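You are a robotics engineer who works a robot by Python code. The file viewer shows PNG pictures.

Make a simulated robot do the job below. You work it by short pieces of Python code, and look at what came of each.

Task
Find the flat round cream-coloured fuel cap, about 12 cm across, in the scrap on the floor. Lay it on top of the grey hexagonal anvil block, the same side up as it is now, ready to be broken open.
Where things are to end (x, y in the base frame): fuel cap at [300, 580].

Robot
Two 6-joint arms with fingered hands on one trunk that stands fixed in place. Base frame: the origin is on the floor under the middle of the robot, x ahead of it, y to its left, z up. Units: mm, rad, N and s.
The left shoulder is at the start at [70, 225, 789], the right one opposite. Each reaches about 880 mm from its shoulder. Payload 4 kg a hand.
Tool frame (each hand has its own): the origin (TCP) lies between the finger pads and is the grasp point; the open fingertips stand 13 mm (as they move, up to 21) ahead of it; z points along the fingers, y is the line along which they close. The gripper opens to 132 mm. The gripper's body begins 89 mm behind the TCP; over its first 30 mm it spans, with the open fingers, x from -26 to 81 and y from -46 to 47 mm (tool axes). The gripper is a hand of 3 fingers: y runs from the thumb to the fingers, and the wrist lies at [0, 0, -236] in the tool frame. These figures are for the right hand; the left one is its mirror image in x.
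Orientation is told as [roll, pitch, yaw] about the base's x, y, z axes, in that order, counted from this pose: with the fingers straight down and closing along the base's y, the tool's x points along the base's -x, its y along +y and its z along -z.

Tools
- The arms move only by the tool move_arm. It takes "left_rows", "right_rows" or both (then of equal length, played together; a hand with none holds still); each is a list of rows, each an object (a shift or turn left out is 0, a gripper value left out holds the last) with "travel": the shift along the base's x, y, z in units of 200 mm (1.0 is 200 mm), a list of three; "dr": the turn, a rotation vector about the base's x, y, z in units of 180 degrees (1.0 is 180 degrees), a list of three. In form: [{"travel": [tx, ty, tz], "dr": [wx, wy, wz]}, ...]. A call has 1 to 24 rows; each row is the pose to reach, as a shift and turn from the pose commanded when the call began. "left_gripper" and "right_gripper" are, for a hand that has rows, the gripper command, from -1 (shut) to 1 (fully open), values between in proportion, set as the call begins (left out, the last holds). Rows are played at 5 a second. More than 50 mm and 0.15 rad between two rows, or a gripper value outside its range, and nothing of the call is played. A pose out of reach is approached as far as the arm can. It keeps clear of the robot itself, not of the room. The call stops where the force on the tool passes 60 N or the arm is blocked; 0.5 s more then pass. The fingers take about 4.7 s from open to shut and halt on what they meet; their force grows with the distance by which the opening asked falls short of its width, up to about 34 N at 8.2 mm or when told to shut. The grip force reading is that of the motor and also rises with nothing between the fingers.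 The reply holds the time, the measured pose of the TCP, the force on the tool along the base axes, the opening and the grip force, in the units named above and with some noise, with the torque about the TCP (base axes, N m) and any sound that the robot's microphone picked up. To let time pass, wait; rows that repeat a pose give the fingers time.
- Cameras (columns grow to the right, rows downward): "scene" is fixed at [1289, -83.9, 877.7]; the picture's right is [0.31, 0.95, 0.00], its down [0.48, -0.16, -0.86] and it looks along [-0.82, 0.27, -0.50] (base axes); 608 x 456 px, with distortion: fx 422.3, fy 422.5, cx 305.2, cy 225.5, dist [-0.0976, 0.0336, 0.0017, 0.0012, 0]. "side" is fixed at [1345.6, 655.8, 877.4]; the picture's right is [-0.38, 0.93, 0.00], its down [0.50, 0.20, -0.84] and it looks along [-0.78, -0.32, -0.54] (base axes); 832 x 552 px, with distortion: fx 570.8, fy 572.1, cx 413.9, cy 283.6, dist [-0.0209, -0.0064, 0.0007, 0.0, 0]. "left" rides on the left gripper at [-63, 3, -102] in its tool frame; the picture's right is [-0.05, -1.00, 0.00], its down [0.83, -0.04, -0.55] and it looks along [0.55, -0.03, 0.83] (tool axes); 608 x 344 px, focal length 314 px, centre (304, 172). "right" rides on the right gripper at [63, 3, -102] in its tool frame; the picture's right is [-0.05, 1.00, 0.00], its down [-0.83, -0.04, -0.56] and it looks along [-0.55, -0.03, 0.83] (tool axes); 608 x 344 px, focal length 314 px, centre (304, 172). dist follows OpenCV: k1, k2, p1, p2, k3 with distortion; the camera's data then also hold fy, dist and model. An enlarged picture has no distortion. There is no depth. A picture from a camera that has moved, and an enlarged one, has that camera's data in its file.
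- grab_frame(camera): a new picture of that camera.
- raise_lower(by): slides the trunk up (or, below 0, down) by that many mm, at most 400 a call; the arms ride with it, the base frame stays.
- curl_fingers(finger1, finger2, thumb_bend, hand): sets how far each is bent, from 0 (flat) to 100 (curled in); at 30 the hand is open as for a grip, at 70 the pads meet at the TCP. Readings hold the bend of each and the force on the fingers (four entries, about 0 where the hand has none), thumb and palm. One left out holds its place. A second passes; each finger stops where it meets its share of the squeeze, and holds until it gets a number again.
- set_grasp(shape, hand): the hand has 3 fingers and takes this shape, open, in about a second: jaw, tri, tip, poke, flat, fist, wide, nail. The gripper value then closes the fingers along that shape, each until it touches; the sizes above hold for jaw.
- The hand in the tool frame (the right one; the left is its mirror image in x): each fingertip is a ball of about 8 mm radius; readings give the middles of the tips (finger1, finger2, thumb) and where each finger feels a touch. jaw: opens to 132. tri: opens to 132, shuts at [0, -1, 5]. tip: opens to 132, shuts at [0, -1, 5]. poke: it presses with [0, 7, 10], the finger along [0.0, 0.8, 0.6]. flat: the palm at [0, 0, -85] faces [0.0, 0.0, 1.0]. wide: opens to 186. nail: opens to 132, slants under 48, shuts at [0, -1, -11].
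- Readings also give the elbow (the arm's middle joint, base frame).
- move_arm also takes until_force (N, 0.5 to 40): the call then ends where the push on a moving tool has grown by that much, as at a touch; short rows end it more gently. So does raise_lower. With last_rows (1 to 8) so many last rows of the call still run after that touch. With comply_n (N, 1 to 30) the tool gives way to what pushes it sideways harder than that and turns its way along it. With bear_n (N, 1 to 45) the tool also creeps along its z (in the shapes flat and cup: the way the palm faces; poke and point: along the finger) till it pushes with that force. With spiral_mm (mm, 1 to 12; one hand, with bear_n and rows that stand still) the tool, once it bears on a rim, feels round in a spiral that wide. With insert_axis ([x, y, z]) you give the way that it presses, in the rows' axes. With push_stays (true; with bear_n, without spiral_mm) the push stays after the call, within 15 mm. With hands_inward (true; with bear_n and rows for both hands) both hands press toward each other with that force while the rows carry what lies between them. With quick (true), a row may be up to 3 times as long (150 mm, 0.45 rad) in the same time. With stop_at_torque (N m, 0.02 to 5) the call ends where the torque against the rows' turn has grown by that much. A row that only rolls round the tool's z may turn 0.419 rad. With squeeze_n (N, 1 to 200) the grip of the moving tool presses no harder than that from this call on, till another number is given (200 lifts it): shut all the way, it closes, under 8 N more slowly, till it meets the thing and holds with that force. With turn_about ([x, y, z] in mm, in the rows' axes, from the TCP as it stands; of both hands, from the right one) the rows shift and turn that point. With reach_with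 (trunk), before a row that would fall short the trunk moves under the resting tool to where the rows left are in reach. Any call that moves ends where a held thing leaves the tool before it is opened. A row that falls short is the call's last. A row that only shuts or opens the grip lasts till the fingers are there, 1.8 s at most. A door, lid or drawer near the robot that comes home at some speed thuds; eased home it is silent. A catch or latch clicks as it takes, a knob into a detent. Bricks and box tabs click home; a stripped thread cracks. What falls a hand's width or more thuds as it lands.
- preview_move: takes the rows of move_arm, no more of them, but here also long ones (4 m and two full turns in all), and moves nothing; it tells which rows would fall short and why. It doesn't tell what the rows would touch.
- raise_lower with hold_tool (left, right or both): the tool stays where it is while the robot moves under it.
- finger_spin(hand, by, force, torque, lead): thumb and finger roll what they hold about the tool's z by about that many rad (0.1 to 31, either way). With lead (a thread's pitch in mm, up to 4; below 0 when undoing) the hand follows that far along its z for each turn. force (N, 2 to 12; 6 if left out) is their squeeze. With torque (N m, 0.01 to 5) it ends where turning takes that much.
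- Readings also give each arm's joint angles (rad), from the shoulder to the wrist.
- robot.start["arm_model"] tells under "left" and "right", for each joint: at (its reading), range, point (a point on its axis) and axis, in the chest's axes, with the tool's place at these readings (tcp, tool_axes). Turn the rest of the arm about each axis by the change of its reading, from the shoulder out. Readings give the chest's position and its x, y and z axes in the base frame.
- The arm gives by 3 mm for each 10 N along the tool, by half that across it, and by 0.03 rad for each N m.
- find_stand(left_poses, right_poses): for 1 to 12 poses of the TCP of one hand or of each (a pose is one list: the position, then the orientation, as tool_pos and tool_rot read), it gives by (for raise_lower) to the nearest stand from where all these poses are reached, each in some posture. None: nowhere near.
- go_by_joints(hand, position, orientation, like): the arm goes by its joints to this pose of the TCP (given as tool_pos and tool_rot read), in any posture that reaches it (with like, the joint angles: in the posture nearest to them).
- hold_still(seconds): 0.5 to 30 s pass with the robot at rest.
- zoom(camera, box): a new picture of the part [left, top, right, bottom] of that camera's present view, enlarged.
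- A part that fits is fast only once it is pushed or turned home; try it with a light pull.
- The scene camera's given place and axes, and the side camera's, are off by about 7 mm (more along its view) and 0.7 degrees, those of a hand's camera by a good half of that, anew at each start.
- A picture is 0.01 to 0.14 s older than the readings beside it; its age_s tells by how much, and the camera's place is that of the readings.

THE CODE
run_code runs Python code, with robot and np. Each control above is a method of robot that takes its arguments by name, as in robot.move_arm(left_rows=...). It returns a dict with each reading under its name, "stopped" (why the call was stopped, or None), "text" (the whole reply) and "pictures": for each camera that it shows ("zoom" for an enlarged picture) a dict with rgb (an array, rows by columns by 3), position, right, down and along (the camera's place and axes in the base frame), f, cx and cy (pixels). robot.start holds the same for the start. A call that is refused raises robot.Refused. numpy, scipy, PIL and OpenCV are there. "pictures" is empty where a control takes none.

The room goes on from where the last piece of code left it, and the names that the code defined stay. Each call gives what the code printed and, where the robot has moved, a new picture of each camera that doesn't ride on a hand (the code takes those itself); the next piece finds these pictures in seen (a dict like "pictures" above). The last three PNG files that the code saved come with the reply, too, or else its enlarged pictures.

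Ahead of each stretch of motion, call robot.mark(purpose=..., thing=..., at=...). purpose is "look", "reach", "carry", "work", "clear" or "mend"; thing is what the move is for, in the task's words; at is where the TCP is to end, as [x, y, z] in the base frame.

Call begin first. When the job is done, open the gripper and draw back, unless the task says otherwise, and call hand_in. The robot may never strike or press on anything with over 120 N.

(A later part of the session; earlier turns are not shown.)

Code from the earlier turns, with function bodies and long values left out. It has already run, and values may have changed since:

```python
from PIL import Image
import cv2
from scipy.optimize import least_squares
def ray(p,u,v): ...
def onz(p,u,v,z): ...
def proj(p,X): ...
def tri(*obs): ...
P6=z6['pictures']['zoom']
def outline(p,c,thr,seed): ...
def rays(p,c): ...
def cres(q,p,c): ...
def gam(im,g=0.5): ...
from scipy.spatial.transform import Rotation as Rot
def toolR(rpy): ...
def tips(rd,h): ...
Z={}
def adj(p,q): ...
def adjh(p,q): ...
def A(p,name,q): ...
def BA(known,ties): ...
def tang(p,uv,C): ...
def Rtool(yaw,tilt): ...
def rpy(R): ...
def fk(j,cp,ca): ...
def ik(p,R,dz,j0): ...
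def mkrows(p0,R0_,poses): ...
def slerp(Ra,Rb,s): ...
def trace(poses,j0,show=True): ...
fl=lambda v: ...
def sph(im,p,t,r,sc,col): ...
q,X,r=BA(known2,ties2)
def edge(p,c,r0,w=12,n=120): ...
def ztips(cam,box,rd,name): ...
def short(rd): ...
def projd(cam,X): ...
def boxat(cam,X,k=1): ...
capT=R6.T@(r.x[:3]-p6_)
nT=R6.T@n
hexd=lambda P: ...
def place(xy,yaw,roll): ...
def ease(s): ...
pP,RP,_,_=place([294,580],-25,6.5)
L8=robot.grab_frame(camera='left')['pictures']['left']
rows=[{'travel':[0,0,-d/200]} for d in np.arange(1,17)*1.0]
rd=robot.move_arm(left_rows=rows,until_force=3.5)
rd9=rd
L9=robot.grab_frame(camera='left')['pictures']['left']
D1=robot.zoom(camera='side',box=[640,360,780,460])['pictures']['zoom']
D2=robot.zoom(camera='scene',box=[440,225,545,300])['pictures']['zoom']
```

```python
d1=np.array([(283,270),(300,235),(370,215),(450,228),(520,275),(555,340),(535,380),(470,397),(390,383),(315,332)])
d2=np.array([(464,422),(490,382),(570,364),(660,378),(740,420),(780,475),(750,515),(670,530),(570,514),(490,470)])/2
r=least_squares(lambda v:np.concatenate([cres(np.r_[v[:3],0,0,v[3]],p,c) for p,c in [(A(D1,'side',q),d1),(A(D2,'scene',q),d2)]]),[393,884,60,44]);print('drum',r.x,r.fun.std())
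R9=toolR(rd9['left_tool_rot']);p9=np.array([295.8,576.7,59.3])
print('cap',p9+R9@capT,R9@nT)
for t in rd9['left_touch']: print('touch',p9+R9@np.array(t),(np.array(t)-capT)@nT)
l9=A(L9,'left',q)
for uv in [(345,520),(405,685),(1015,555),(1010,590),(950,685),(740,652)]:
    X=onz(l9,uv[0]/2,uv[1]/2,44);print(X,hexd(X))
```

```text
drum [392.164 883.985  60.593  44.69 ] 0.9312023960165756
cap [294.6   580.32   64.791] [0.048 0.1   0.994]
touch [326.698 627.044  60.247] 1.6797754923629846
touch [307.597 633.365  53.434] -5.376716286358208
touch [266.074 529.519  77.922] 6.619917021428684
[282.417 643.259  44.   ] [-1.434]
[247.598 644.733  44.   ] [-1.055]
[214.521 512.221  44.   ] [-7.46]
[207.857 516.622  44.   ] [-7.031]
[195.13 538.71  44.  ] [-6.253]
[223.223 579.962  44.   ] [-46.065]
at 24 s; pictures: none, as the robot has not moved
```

```python
RF=Rot.from_euler('z',-25,degrees=True).as_matrix()@Rot.from_euler('x',-1.8,degrees=True).as_matrix()@Rtool(0,37)
bossT=capT-17*nT
B0=p9+R9@bossT;B1=np.array([299.3,579,B0[2]+0.8]);print(B0)
poses=[]
for s in (0.25,0.55,0.85,1):
    R=slerp(R9,RF,s);poses.append((B0+(B1-B0)*s-R@bossT,R))
pF=poses[-1][0]
for d in range(1,12): poses.append((pF-[0,0,d],RF))
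robot.mark(purpose='carry',thing='fuel cap',at=fl(pF-[0,0,4]))
rd=robot.move_arm(left_rows=mkrows(p9,R9,poses),until_force=4);rd10=rd
short(rd)
L10=robot.grab_frame(camera='left')['pictures']['left']
Image.fromarray(L10['rgb']).resize((1216,688),Image.BICUBIC).save('a.png')
Z['side',10]=ztips('side',boxat('side',[280,580,60]),rd,'b.png');Z['scene',10]=ztips('scene',boxat('scene',[280,580,60]),rd,'c.png')
R_=toolR(rd['left_tool_rot']);print('cap',np.array(rd['left_tool_pos'])+R_@capT,R_@nT)
```

```text
[293.786 578.625  47.895]
stopped stopped in row 10 (left hand): the force on the tool changed by as much as was asked; the commanded pose now lies on the row's line, as far along as the tool got
time: 26.1
left_tool_pos: [300.8, 576.2, 57.9]
left_tool_rot: [-0.042, -0.65, -0.417]
left_ft_force: [0.5, -0.6, -1.8]
left_ft_torque: [0.0, -0.02, -0.02]
left_grip_width: 108.2
left_grasp_force: 17.7
left_shape: jaw
left_bend: [37.0, 39.0, 37.0]
left_finger forces: [11.0, 6.7, 0.0, 0.0, 17.3, 0.0]
left_fingertips: [[-11.7, 61.6, 5.8], [13.0, 60.2, 5.7], [0.4, -61.7, 4.9]]
left_touch: [[-8.9, 57.9, -2.1], [10.1, 57.0, -7.9], [-2.1, -55.1, -14.5]]
left_joint angles: [0.998, 0.948, 0.0, 1.014, 1.634, -1.093, -1.197]
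left_elbow: [215.5, 485.4, 524.2]
left joints allow a turn about the tool's z of: [1.745, -4.189]
trunk travel left (down, up): [-185.0, 655.0]
chest position: [13.0, -0.4, 650.8]
stopped in row 10 (left hand): the force on the tool changed by as much as was asked; the commanded pose now lies on the row's line, as far along as the tool got
side [338.8 626.4  58.3] [510.3 394. ]
side [320.2 633.2  43.5] [529.  397.8]
side [276.7 519.2  55.8] [271.5 245.7]
scene [338.8 626.4  58.3] [429.2 272.1]
scene [320.2 633.2  43.5] [418.6 272.6]
scene [276.7 519.2  55.8] [205.6 248.3]
cap [299.423 579.461  63.572] [0.011 0.033 0.999]
at 26 s; pictures: scene, side, a.png, b.png, c.png
```

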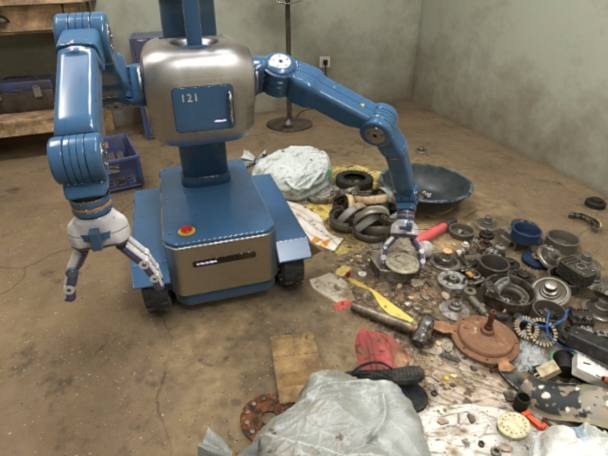

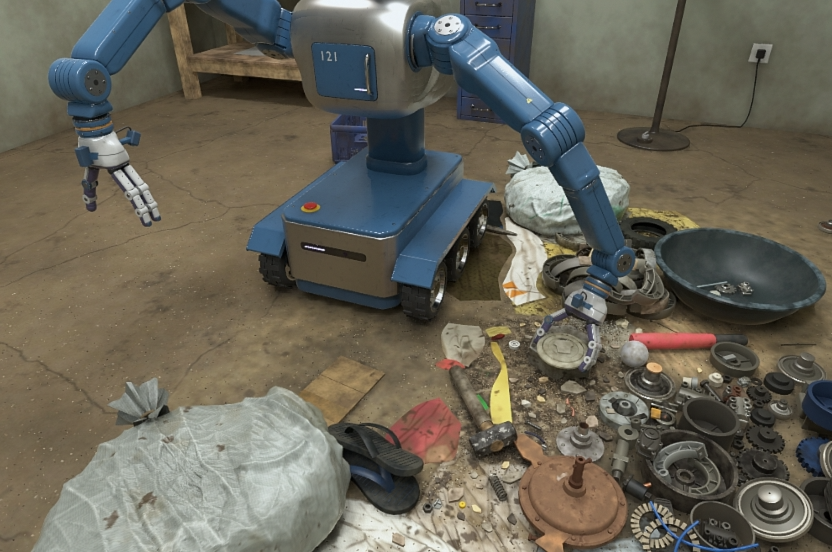

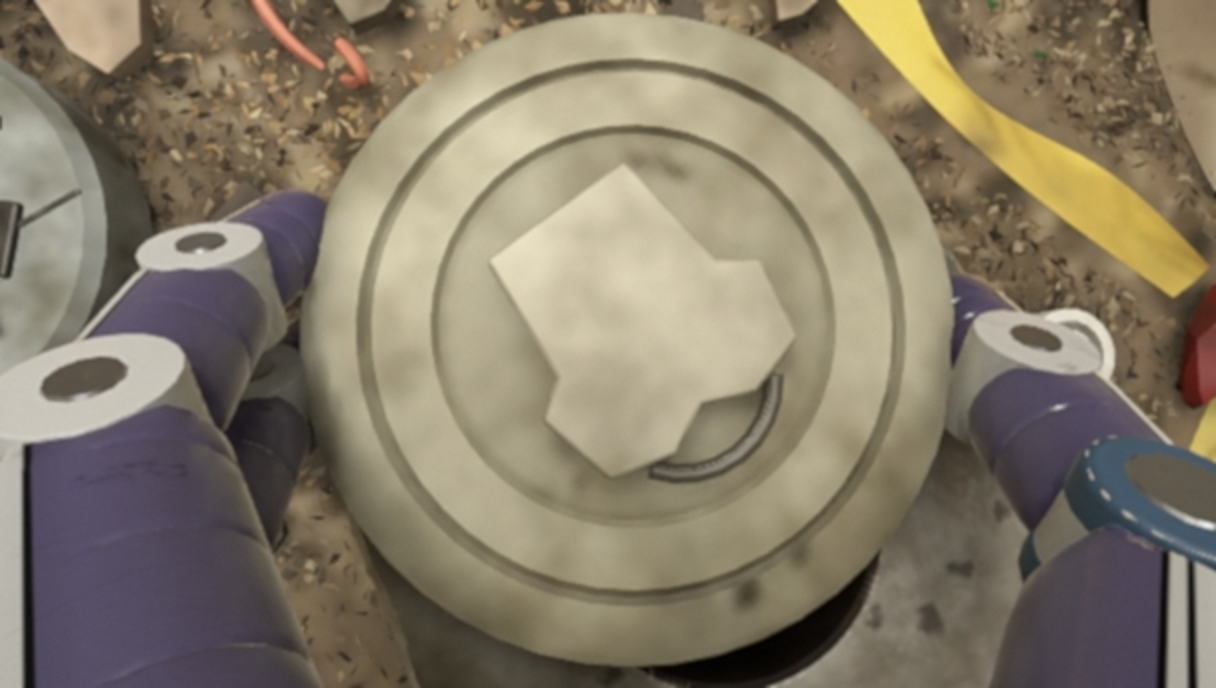

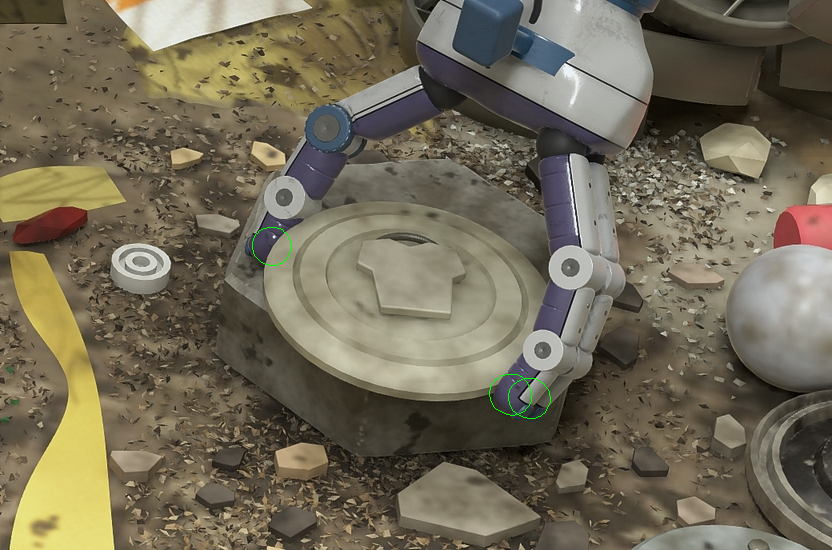

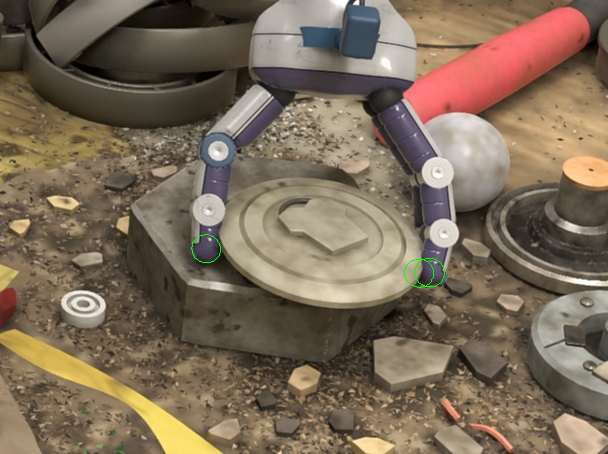

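```python
robot.mark(purpose='clear',thing='fuel cap',at=[301,576,57])
rd=robot.move_arm(left_rows=[{'travel':[0,0,-0.7/200]}],left_gripper=1);rd11=rd
short(rd)
L11=robot.grab_frame(camera='left')['pictures']['left']
Image.fromarray(L11['rgb']).resize((1216,688),Image.BICUBIC).save('a.png')
Z['side',11]=ztips('side',boxat('side',[280,580,60]),rd,'b.png');Z['scene',11]=ztips('scene',boxat('scene',[280,580,60]),rd,'c.png')
```

```text
stopped None
time: 27.2
left_tool_pos: [299.5, 577.1, 56.4]
left_tool_rot: [-0.045, -0.651, -0.415]
left_ft_force: [-1.2, 0.1, 0.4]
left_ft_torque: [0.01, 0.02, -0.03]
left_grip_width: 132.1
left_grasp_force: 0.0
left_shape: jaw
left_bend: [30.0, 30.0, 30.0]
left_finger forces: [0.0, 0.0, 0.0, 0.0, 0.0, 0.1]
left_fingertips: [[-12.3, 74.5, 5.2], [12.0, 74.7, 4.6], [-0.3, -75.3, 5.1]]
left_joint angles: [0.99, 0.942, 0.0, 1.007, 1.639, -1.098, -1.194]
left_elbow: [211.1, 483.9, 521.3]
left joints allow a turn about the tool's z of: [1.745, -4.189]
trunk travel left (down, up): [-185.0, 655.0]
chest position: [12.9, -0.6, 650.9]
side [343.1 639.   57.1] [540.9 411.1]
side [325.2 647.1  42.8] [562.8 415.4]
side [270.2 507.5  55.2] [247.1 231.7]
scene [343.1 639.   57.1] [452.7 274.2]
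scene [325.2 647.1  42.8] [444.6 274.2]
scene [270.2 507.5  55.2] [181.9 246.5]
at 27 s; pictures: scene, side, a.png, b.png, c.png
```

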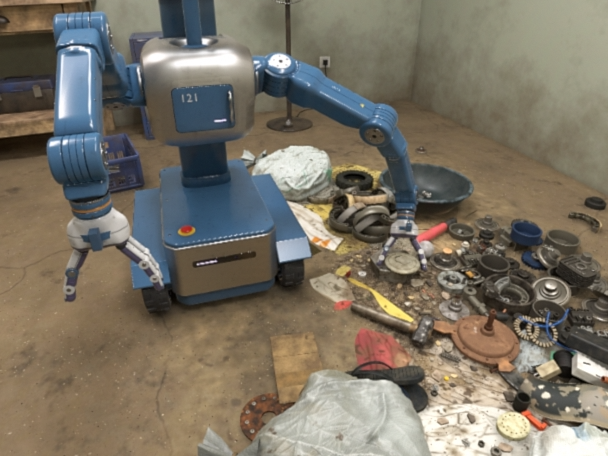

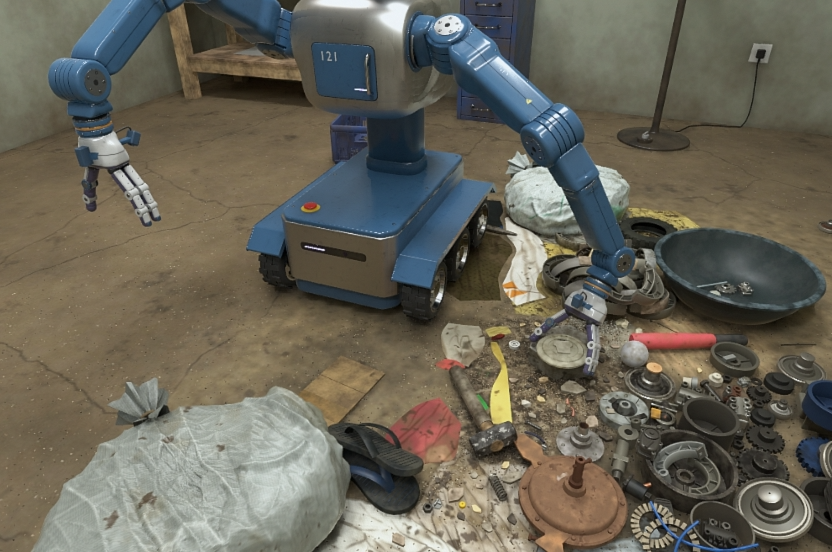

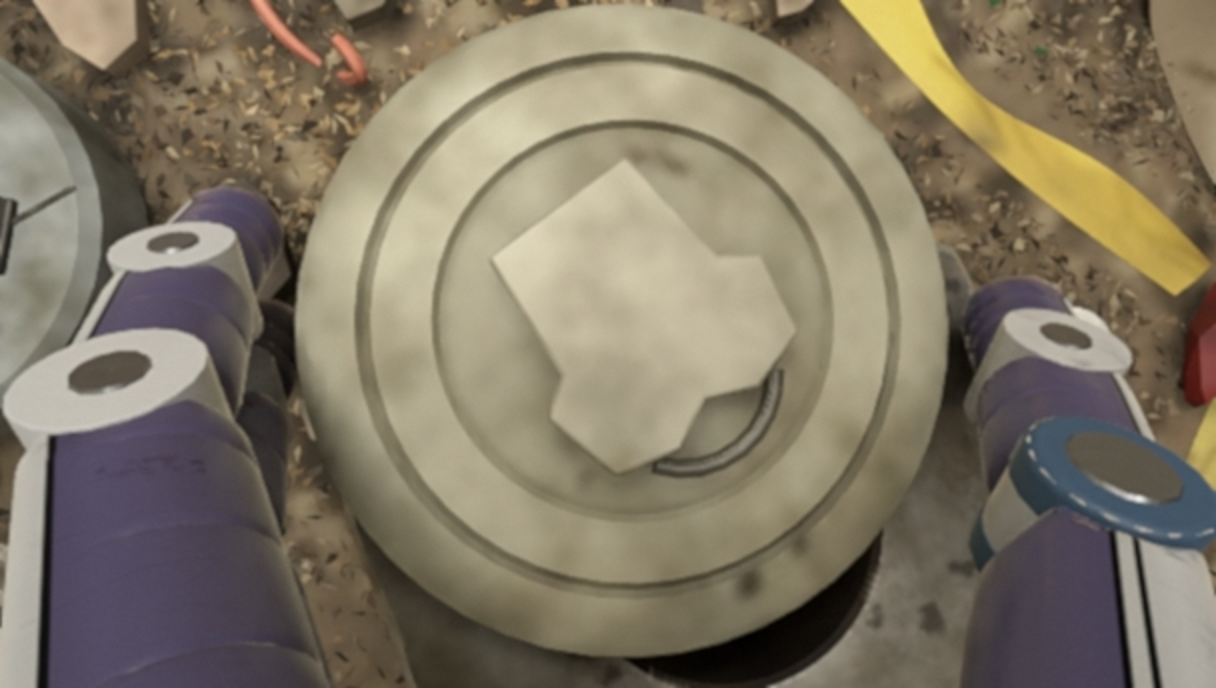

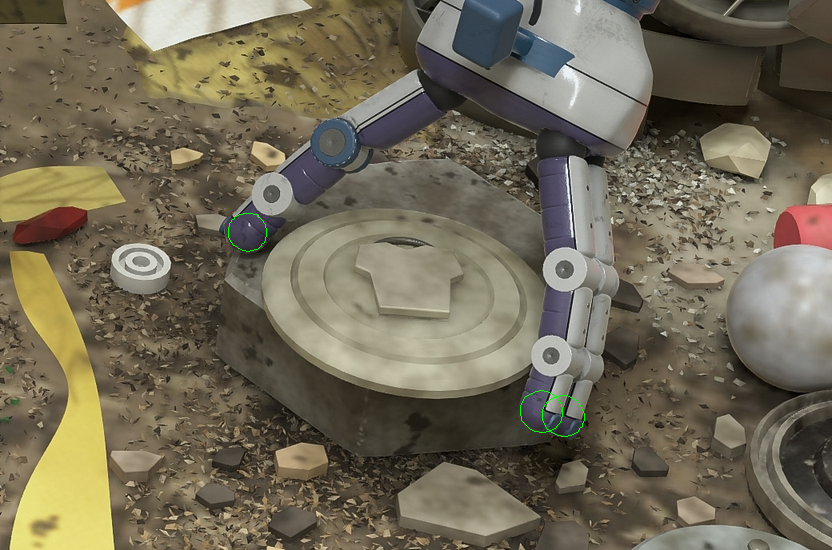

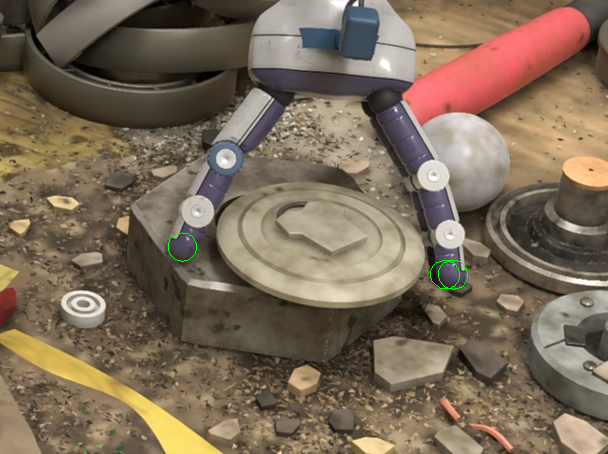

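```python
robot.mark(purpose='clear',thing='fuel cap',at=[300,577,195])
rd=robot.raise_lower(by=138);short(rd)
L12=robot.grab_frame(camera='left')['pictures']['left'];l12=A(L12,'left',q)
Image.fromarray(L12['rgb']).resize((1216,688),Image.BICUBIC).save('a.png')
F1=robot.zoom(camera='side',box=boxat('side',[280,580,60]))['pictures']['zoom'];Image.fromarray(F1['rgb']).save('b.png')
C=np.array([300,580,61.]);uv=proj(l12,C);r0=58.3*l12['f']/((C-l12['position'])@l12['along'])
c=edge(L12,uv,r0,4)
r=least_squares(lambda v:cres(np.r_[v,0,0,58.3],l12,c),C,loss='cauchy',f_scale=0.3);print('cap',r.x,np.median(abs(r.fun)))
F6=robot.zoom(camera='side',box=[560,320,832,552])['pictures']['zoom']
Image.fromarray(np.vstack([F6['rgb'],np.clip(3*cv2.absdiff(F6['rgb'],P6['rgb']).astype(int),0,255).astype(np.uint8)])).save('c.png')
```

```text
stopped None
time: 29.5
left_tool_pos: [301.0, 577.7, 195.5]
left_tool_rot: [-0.041, -0.653, -0.416]
left_ft_force: [-0.1, 0.5, 0.6]
left_ft_torque: [0.0, 0.0, -0.01]
left_grip_width: 132.1
left_grasp_force: 0.0
left_shape: jaw
left_bend: [30.0, 30.0, 30.0]
left_finger forces: [0.0, 0.0, 0.0, 0.1, 0.1, 0.1]
left_fingertips: [[-12.3, 74.5, 5.2], [12.0, 74.7, 4.6], [-0.5, -75.7, 3.9]]
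left_joint angles: [0.99, 0.946, 0.0, 1.012, 1.639, -1.1, -1.199]
left_elbow: [211.6, 486.8, 659.5]
trunk travel left (down, up): [-323.0, 517.0]
chest position: [15.5, 0.9, 787.8]
cap [301.795 579.693  61.83 ] 0.23285052191567246
at 29 s; pictures: scene, side, a.png, b.png, c.png
```

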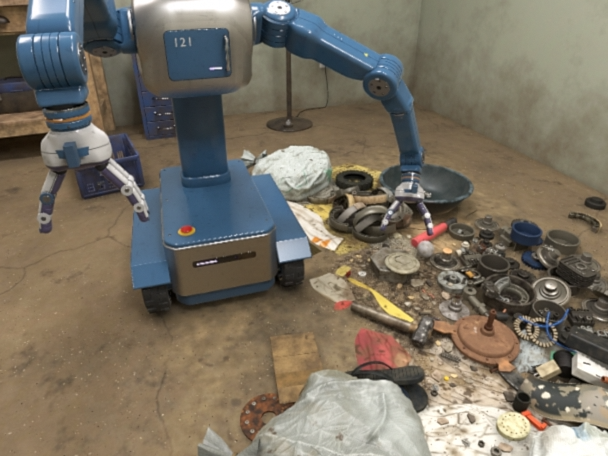

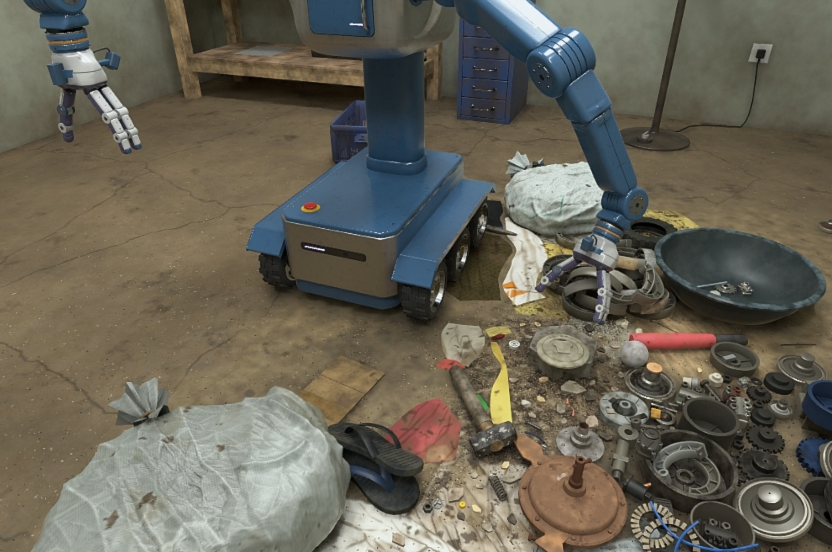

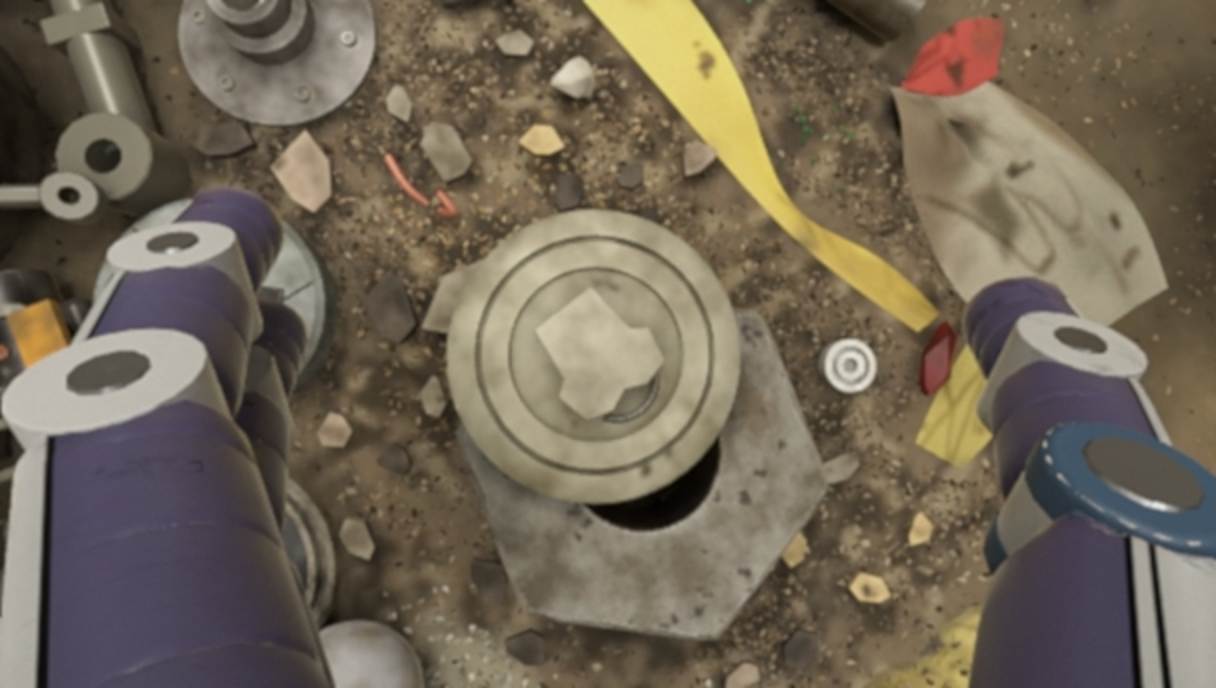

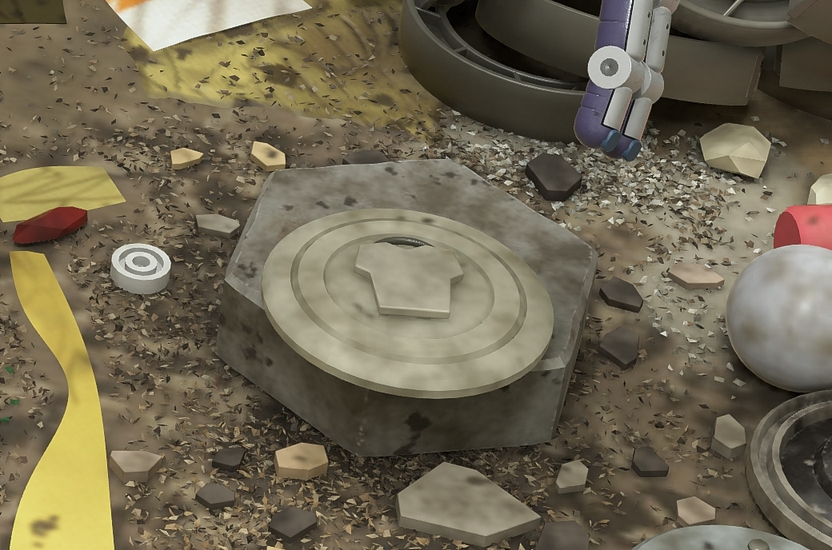

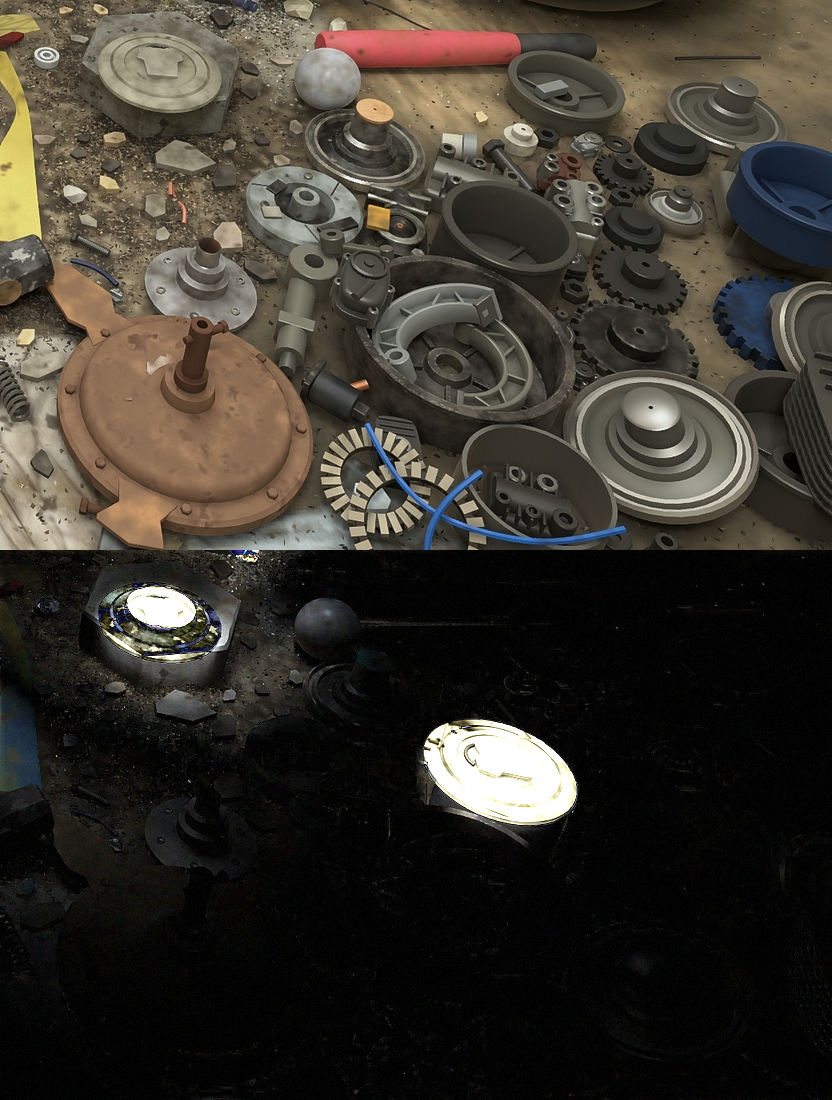

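Request:
hand_in()

```text
Handed in.
```

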